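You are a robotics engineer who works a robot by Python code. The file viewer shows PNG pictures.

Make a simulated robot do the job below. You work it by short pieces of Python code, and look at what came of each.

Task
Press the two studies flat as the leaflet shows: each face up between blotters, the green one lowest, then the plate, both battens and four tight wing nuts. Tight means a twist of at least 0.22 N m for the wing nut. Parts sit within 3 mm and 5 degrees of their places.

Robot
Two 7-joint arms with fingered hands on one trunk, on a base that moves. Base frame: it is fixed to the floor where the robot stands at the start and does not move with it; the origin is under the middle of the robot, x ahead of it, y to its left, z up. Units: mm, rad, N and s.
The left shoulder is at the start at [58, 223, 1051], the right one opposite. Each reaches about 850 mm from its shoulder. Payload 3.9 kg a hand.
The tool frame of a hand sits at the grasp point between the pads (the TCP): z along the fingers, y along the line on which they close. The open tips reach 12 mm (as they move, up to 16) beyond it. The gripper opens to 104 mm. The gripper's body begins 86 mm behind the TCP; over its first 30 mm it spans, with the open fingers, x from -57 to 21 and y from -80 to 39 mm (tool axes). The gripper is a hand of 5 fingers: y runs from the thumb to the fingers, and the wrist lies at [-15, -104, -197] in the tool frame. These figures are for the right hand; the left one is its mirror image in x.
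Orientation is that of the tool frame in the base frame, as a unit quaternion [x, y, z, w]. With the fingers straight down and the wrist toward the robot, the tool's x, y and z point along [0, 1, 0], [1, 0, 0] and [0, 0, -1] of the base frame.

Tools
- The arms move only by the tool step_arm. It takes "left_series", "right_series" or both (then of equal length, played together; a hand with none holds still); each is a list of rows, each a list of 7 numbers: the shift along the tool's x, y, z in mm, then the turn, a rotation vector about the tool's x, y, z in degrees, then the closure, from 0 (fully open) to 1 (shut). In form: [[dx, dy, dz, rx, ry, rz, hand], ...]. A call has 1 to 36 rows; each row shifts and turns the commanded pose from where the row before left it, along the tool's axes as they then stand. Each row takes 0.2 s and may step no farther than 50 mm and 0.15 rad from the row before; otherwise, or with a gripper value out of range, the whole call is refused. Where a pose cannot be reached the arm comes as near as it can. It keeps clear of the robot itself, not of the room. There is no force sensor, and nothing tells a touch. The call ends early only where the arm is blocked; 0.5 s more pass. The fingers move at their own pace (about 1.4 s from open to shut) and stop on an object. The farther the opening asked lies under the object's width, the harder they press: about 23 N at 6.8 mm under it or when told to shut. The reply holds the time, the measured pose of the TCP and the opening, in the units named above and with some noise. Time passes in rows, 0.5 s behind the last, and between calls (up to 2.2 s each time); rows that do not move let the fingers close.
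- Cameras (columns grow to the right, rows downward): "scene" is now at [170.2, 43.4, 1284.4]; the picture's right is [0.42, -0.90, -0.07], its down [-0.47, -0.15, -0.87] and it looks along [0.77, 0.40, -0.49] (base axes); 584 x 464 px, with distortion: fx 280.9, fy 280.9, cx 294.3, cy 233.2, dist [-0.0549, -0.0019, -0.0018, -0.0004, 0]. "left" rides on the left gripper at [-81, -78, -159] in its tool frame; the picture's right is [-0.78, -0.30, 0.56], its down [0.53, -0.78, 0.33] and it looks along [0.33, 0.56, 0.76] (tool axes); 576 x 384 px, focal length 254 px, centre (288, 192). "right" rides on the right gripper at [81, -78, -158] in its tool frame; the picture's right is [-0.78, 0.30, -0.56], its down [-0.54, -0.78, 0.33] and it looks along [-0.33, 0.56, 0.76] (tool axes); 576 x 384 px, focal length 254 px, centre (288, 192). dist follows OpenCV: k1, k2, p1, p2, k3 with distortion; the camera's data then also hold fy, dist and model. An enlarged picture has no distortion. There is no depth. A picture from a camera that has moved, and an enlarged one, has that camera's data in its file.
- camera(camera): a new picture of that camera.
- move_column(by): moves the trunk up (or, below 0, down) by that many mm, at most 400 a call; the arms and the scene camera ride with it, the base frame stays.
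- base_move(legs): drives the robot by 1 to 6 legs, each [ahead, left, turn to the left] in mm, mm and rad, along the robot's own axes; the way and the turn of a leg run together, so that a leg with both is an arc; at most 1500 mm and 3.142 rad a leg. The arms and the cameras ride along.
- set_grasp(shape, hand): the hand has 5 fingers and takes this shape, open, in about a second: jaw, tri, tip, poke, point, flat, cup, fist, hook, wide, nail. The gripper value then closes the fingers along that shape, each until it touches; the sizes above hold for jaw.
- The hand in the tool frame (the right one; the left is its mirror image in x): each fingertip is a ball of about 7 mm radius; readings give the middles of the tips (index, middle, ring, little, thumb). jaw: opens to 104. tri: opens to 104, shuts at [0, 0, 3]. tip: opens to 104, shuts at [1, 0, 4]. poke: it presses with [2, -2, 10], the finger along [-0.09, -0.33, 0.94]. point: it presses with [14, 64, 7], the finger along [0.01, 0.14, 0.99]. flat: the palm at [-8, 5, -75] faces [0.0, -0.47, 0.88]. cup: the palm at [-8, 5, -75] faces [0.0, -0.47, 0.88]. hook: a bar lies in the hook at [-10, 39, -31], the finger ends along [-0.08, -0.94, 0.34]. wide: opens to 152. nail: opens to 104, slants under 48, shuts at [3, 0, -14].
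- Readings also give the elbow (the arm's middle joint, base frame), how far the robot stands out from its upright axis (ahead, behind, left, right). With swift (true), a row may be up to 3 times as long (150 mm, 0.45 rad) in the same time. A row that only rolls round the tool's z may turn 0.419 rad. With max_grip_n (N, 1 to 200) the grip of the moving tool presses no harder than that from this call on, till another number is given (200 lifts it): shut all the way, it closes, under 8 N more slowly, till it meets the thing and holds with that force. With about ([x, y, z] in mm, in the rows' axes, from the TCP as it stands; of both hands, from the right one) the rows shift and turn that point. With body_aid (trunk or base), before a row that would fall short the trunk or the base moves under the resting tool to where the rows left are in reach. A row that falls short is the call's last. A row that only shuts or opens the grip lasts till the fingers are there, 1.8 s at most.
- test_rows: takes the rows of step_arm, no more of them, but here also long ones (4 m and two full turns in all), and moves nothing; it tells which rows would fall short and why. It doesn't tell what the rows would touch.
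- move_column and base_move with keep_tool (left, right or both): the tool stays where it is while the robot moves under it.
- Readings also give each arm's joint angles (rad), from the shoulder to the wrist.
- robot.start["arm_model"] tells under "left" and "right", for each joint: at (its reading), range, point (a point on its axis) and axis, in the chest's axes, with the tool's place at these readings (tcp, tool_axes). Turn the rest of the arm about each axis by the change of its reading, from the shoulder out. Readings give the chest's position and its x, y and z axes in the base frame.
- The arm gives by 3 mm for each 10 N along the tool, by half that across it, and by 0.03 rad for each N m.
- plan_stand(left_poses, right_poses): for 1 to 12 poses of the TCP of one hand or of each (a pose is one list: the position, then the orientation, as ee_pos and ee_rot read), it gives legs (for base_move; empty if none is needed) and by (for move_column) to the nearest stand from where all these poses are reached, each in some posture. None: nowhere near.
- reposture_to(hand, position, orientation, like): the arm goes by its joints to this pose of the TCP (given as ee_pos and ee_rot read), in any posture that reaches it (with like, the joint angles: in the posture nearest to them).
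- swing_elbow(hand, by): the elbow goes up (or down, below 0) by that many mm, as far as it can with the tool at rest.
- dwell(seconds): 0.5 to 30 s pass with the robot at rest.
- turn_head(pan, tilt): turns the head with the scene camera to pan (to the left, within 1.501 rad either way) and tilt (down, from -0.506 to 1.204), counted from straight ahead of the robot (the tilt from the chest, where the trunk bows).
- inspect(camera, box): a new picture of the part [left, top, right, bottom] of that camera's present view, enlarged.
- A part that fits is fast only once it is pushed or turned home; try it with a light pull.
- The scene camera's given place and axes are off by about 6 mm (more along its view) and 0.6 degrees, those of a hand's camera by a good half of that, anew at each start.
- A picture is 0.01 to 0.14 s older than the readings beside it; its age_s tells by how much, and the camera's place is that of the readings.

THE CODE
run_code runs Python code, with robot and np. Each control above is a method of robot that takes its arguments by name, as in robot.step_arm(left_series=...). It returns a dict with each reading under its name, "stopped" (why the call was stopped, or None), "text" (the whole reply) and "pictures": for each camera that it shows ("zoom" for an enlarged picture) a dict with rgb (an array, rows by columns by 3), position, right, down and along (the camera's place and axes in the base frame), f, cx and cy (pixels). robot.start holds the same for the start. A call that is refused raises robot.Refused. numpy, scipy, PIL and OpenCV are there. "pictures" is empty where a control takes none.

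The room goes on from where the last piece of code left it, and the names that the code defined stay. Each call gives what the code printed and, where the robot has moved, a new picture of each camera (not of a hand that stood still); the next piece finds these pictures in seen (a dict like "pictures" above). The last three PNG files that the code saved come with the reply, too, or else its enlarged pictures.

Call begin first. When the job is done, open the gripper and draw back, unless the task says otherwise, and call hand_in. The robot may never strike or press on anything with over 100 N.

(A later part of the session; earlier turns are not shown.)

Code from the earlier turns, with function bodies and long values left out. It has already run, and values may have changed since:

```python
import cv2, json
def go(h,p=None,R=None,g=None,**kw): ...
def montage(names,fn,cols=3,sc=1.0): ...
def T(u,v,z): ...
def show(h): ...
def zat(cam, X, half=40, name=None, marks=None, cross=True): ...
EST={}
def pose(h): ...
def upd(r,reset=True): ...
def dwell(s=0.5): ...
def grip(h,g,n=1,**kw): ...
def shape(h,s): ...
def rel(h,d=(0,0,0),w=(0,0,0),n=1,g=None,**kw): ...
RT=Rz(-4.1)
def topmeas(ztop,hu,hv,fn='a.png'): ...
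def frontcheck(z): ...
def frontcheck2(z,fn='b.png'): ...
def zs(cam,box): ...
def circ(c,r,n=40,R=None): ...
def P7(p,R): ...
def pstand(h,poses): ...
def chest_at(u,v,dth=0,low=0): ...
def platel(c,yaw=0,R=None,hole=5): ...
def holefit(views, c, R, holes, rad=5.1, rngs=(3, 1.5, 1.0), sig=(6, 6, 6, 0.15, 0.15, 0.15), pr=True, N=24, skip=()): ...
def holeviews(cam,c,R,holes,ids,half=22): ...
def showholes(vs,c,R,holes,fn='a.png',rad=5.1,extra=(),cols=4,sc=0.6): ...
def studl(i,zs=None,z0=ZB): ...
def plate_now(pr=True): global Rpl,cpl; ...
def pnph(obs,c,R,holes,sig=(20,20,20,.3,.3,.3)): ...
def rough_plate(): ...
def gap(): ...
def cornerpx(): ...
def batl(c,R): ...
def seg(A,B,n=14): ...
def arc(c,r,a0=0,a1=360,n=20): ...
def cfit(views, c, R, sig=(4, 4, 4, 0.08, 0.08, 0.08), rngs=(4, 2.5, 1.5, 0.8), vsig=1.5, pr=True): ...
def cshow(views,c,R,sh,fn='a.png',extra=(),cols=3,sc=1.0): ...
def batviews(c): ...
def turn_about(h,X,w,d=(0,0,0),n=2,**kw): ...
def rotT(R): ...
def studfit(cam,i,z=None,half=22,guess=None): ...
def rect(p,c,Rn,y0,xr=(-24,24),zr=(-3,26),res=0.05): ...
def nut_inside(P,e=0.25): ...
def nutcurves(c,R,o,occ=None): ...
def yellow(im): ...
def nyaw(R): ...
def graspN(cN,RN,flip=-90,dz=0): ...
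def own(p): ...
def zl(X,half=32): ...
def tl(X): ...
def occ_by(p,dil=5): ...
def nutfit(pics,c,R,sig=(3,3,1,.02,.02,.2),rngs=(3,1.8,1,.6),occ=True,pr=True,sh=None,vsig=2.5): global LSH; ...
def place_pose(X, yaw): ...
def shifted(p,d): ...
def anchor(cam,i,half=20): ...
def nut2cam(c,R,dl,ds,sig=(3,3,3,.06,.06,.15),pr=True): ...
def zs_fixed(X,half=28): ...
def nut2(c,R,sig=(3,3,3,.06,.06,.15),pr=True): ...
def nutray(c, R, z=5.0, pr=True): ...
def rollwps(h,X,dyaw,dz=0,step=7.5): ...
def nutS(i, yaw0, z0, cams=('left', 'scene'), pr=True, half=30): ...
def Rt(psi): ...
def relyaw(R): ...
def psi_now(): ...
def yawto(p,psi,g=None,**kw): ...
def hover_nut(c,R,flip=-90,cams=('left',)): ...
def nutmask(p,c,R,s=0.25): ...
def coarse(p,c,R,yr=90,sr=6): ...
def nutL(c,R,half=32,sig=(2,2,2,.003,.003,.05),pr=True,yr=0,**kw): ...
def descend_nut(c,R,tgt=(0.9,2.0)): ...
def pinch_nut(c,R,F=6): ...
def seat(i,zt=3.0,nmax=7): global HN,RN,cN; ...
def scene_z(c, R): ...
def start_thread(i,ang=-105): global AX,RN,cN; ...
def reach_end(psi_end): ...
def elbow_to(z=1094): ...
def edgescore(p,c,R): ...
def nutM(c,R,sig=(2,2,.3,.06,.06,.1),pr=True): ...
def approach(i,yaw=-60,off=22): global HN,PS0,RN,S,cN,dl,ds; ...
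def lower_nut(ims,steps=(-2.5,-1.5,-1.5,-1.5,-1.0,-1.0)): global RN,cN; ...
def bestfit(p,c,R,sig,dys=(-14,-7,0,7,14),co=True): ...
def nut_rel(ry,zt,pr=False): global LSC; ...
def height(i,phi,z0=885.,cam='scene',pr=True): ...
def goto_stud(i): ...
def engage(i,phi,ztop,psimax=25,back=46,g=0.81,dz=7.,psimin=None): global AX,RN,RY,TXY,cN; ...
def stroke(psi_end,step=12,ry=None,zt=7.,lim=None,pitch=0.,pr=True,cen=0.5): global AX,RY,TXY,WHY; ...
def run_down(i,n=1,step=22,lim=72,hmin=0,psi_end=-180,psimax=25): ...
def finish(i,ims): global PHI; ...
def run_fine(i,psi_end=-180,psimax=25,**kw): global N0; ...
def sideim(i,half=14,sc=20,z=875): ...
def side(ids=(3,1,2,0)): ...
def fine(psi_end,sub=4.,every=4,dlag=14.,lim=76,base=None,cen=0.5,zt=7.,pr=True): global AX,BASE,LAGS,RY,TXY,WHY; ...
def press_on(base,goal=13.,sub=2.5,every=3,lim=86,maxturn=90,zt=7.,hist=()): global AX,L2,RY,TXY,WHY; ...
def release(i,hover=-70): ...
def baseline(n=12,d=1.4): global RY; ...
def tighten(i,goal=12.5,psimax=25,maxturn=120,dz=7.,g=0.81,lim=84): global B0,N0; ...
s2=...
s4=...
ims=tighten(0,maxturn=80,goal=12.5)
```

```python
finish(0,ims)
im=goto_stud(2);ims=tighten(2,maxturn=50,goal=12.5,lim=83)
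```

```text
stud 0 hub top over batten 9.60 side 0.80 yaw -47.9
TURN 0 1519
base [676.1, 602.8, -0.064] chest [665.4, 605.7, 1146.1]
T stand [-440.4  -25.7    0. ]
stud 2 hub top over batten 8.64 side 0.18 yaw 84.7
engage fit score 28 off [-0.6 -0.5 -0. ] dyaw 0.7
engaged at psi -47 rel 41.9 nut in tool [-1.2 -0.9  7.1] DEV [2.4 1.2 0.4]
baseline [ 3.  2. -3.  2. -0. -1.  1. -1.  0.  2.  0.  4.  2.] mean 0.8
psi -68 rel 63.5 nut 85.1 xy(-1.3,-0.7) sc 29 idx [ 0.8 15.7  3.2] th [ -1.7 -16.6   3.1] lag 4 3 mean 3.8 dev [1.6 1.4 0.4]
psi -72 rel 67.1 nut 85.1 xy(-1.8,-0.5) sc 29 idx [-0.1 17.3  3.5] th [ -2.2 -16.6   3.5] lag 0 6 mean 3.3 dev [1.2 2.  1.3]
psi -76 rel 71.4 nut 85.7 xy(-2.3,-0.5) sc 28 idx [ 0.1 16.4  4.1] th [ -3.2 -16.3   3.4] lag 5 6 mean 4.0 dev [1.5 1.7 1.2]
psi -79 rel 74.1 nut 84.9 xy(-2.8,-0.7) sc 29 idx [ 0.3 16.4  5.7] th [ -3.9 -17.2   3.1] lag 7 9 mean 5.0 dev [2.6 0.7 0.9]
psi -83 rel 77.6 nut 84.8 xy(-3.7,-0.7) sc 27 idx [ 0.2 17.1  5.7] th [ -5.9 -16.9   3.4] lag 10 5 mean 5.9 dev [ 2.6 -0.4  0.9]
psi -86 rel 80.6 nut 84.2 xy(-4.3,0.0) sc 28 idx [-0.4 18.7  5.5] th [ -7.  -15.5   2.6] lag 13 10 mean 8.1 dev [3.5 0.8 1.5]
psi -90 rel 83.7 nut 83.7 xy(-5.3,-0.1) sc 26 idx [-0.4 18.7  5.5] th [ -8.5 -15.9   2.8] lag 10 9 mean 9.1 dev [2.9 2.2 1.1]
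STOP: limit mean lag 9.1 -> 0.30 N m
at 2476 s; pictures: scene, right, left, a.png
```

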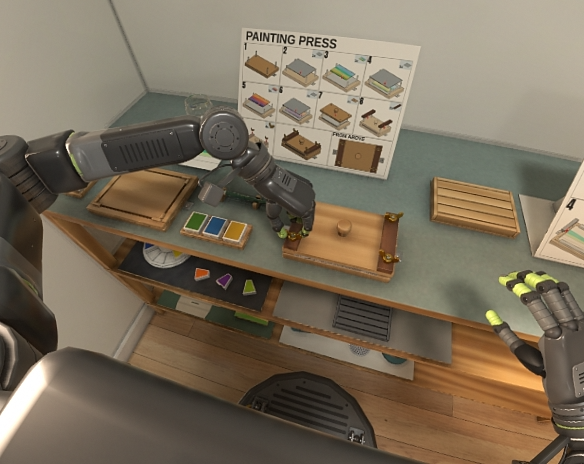

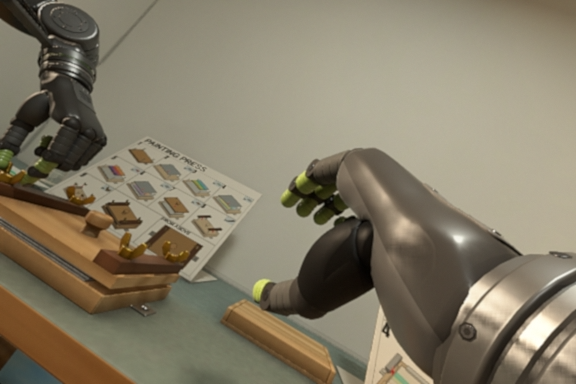

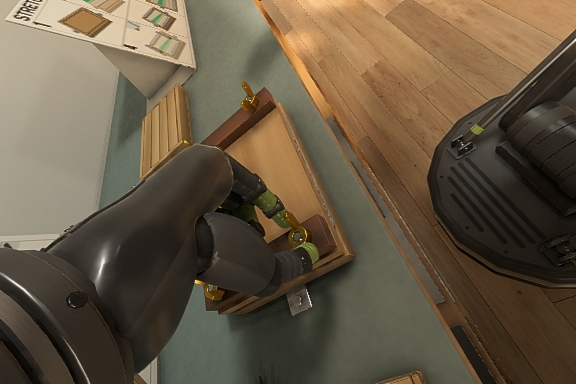

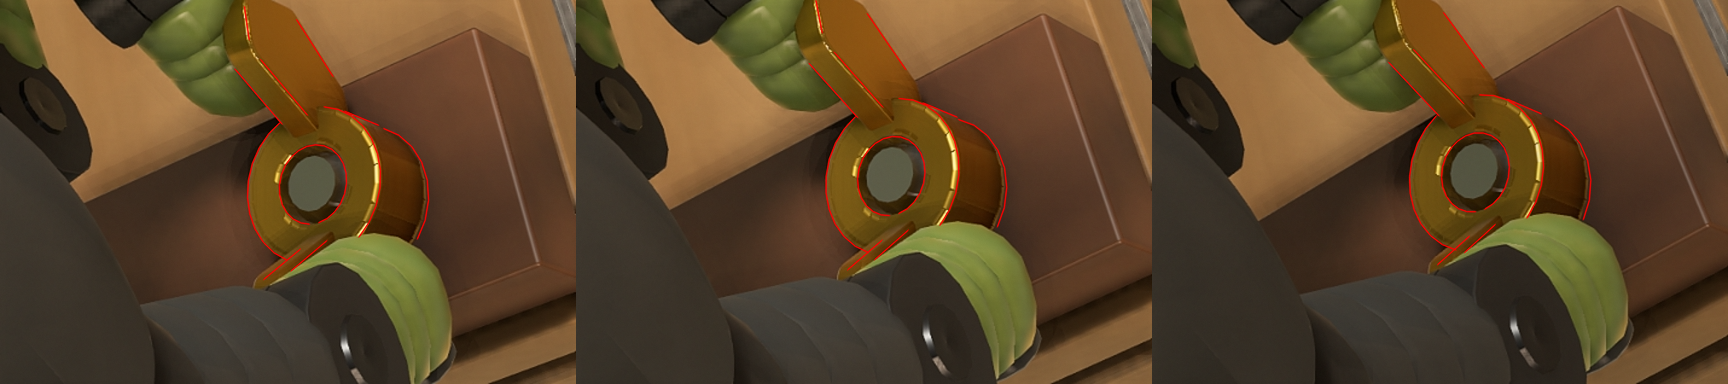

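```python
finish(2,ims)
yawto(T(20,60,1010),-70)
EST.clear();p,R=pose('right');show('right')
go('right',T(-110,-240,891),R,step=15)
side()
X=T(-66,0,843)
montage([zat('right',T(-64,-55,843),45)['rgb'],zat('right',T(-64,55,843),45)['rgb'],zat('right',T(0,0,855),140)['rgb'],zat('scene',T(0,0,860),150)['rgb']],'b.png',cols=2)
```

```text
stud 2 hub top over batten 8.62 side 0.17 yaw 84.4
TURN 2 1585
right T [-127.2 -243.7  959.7] x [-0.507  0.862  0.007] y [0.312 0.176 0.934] z [ 0.803  0.476 -0.358] open 61.4 q [-1.13  1.33  0.18  2.42 -1.98 -0.89  2.69] elb [-470. -566. 1103.]
right T [-109.5 -240.4  891.8] x [-0.508  0.861  0.007] y [0.311 0.175 0.934] z [ 0.803  0.477 -0.357] open 61.4 q [-0.6   1.17 -0.33  2.2  -2.17 -0.83  2.8 ] elb [-478. -548. 1026.]
at 2482 s; pictures: scene, right, left, a.png, b.png
```

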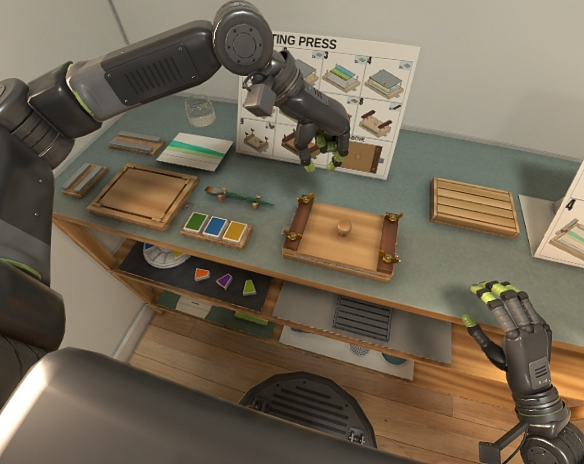

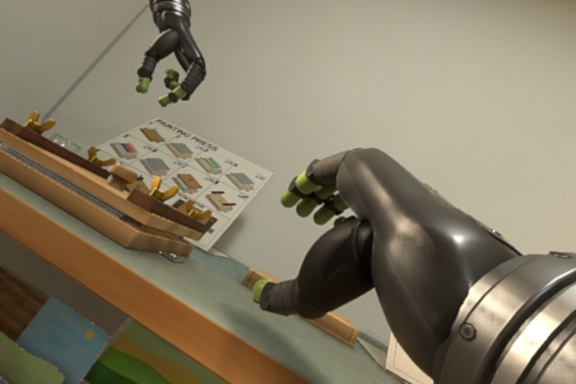

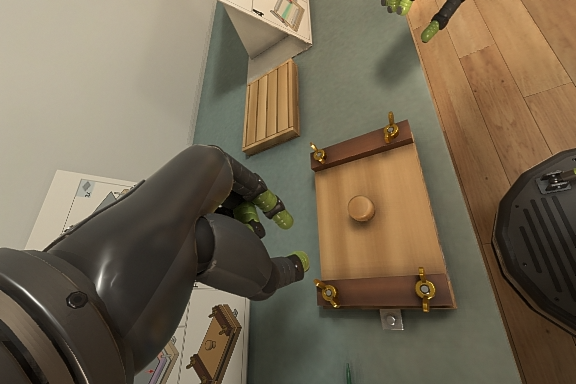

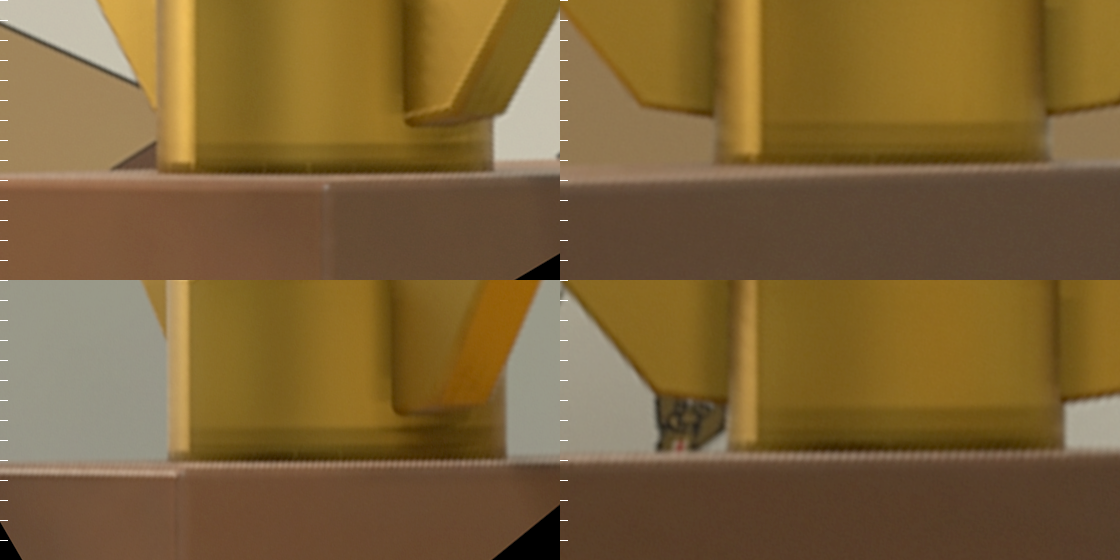

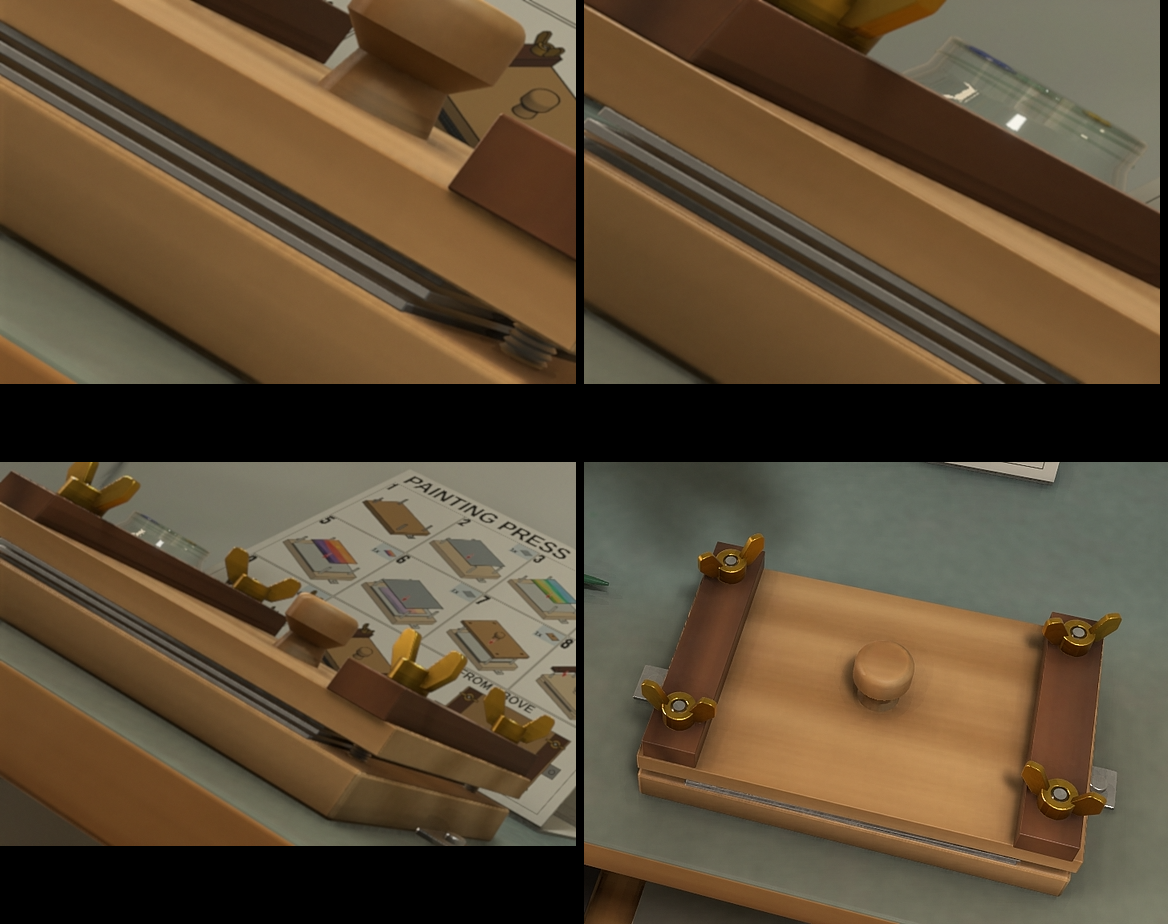

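```python
def rect(cam,X,e1,e2,w,h,sc,half=None):
    p=zat(cam,X,half or w*0.62)
    a,b=np.meshgrid((np.arange(int(w*sc))-w*sc/2)/sc,(h*sc/2-np.arange(int(h*sc)))/sc)
    P=X+a[...,None]*e1+b[...,None]*e2;D=P-p['position'];ww=D@p['along']
    u=p['cx']+p['f']*(D@p['right'])/ww;v=p['cy']+p['f']*(D@p['down'])/ww
    im=cv2.remap(p['rgb'],u.astype(np.float32),v.astype(np.float32),cv2.INTER_CUBIC);im=(255*(im/255.)**0.7).astype(np.uint8)
    for k in range(0,int(w),5): im[:6 if k%10 else 12,int(k*sc)]=255
    return im
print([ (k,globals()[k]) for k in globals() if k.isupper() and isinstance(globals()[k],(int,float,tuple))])
ims=[rect('right',T(-62,s*90,843),-RT[:,1],RT[:,2],56,34,10) for s in (1,-1)]+[rect('scene',T(-62,s*90,840),-RT[:,1],RT[:,0],56,34,10) for s in (1,-1)]
montage(ims,'a.png',cols=2)
```

```text
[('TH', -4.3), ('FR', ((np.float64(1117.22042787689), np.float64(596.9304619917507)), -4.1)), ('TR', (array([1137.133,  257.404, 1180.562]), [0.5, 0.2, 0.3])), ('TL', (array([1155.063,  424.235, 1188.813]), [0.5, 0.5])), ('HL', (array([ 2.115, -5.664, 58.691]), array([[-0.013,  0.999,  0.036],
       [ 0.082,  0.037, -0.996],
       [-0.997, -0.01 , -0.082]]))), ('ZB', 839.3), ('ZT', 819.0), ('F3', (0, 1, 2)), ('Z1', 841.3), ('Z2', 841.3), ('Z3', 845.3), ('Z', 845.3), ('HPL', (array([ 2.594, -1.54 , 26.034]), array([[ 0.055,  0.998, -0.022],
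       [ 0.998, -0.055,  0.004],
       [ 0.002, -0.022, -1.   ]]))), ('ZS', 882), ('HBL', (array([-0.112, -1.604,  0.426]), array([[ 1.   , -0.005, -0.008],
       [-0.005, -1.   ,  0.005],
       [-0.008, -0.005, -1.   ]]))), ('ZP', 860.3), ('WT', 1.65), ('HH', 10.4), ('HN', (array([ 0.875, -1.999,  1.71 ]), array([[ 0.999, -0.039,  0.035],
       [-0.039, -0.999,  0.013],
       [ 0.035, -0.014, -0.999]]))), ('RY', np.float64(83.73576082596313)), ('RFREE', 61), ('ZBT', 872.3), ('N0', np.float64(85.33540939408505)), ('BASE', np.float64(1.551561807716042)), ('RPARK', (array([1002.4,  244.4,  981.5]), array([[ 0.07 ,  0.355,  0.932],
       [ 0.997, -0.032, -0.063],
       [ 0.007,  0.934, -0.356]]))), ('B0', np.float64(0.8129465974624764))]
at 2482 s; pictures: a.png
```

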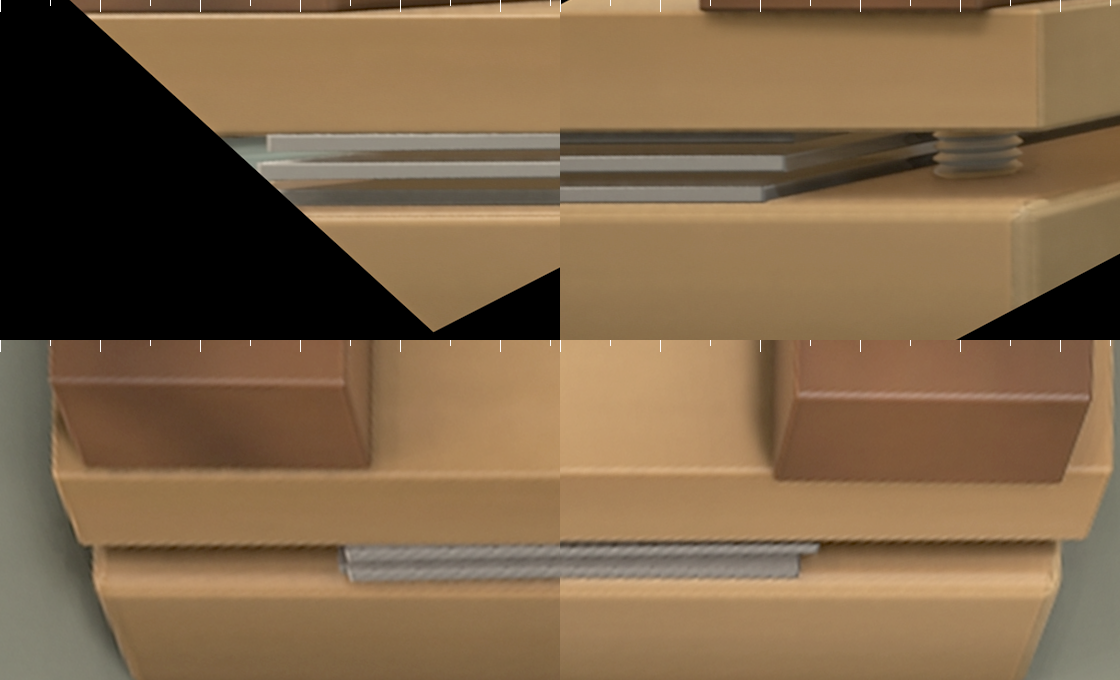

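```python
rel('right',(-15,0,90),n=4);grip('right',0.0)
yawto(T(-20,150,1030),-70);shape('left','jaw');grip('left',0.0)
r=upd(robot.base_move(legs=[[-220.,0.,0.]]));upd(robot.turn_head(pan=0.05,tilt=0.62),False);dwell(2)
show('left');show('right')
a=zat('scene',T(0,0,860),170)['rgb'];b=zat('scene',T(130,300,830),330)['rgb'];c=zat('scene',T(180,-420,860),380)['rgb']
montage([a,b,c],'a.png',cols=3)
```

```text
left T [-242.5  148.1 1031.7] x [0.942 0.336 0.002] y [ 0.336 -0.942 -0.002] z [ 0.002  0.002 -1.   ] open 98.3 q [ 1.64  1.05 -1.29  1.96  1.87 -1.22 -0.3 ] elb [-451.  475. 1149.]
right T [-349.7 -244.1  980.6] x [-0.502  0.865  0.006] y [0.312 0.175 0.934] z [ 0.807  0.471 -0.358] open 151.9 q [-1.15  1.22  0.3   2.47 -2.01 -0.75  2.74] elb [-728. -557. 1089.]
at 2493 s; pictures: scene, right, left, a.png
```

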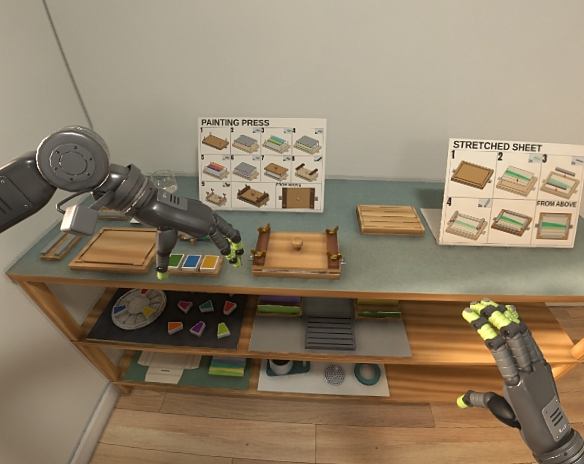

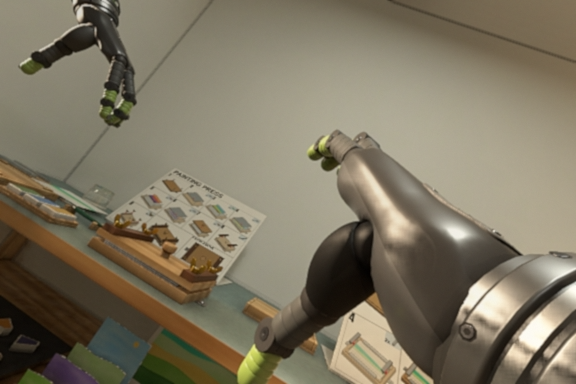

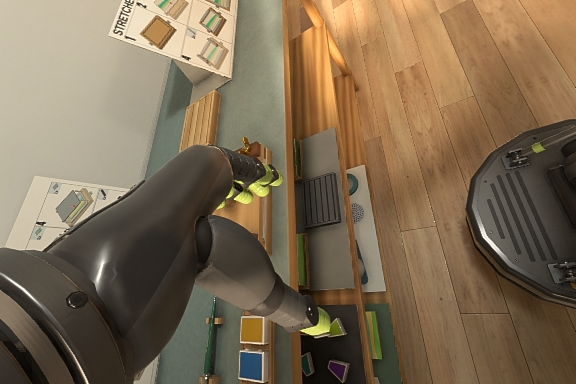

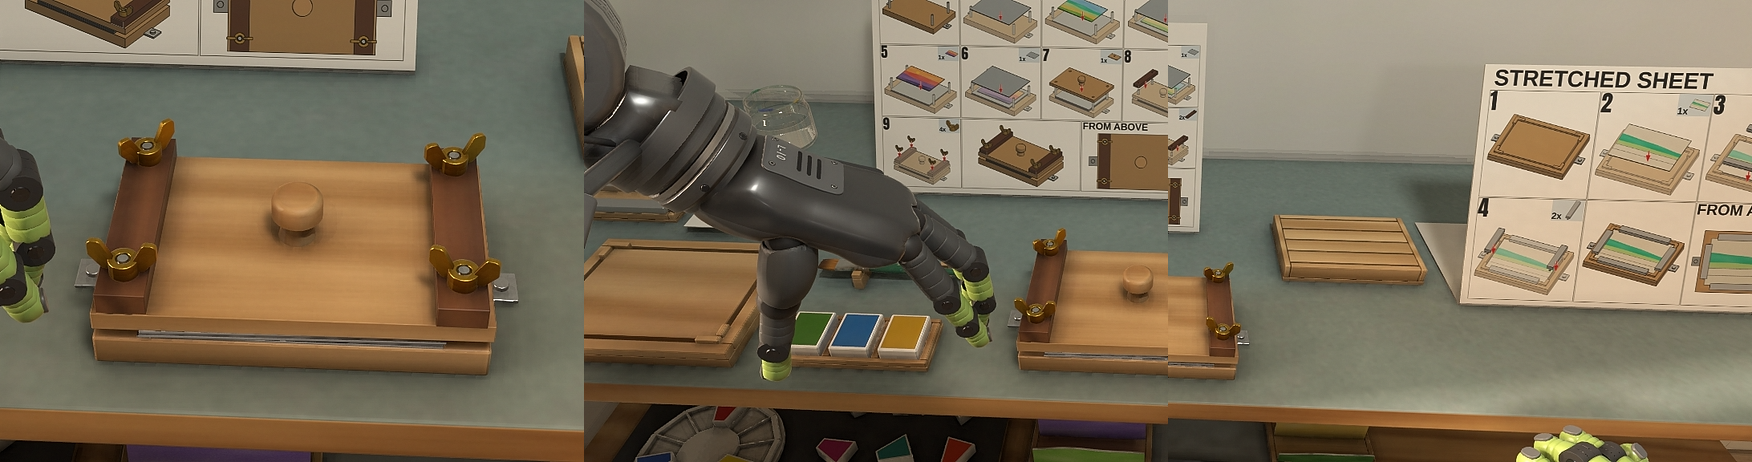

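Request:
hand_in()

```text
Handed in.
```

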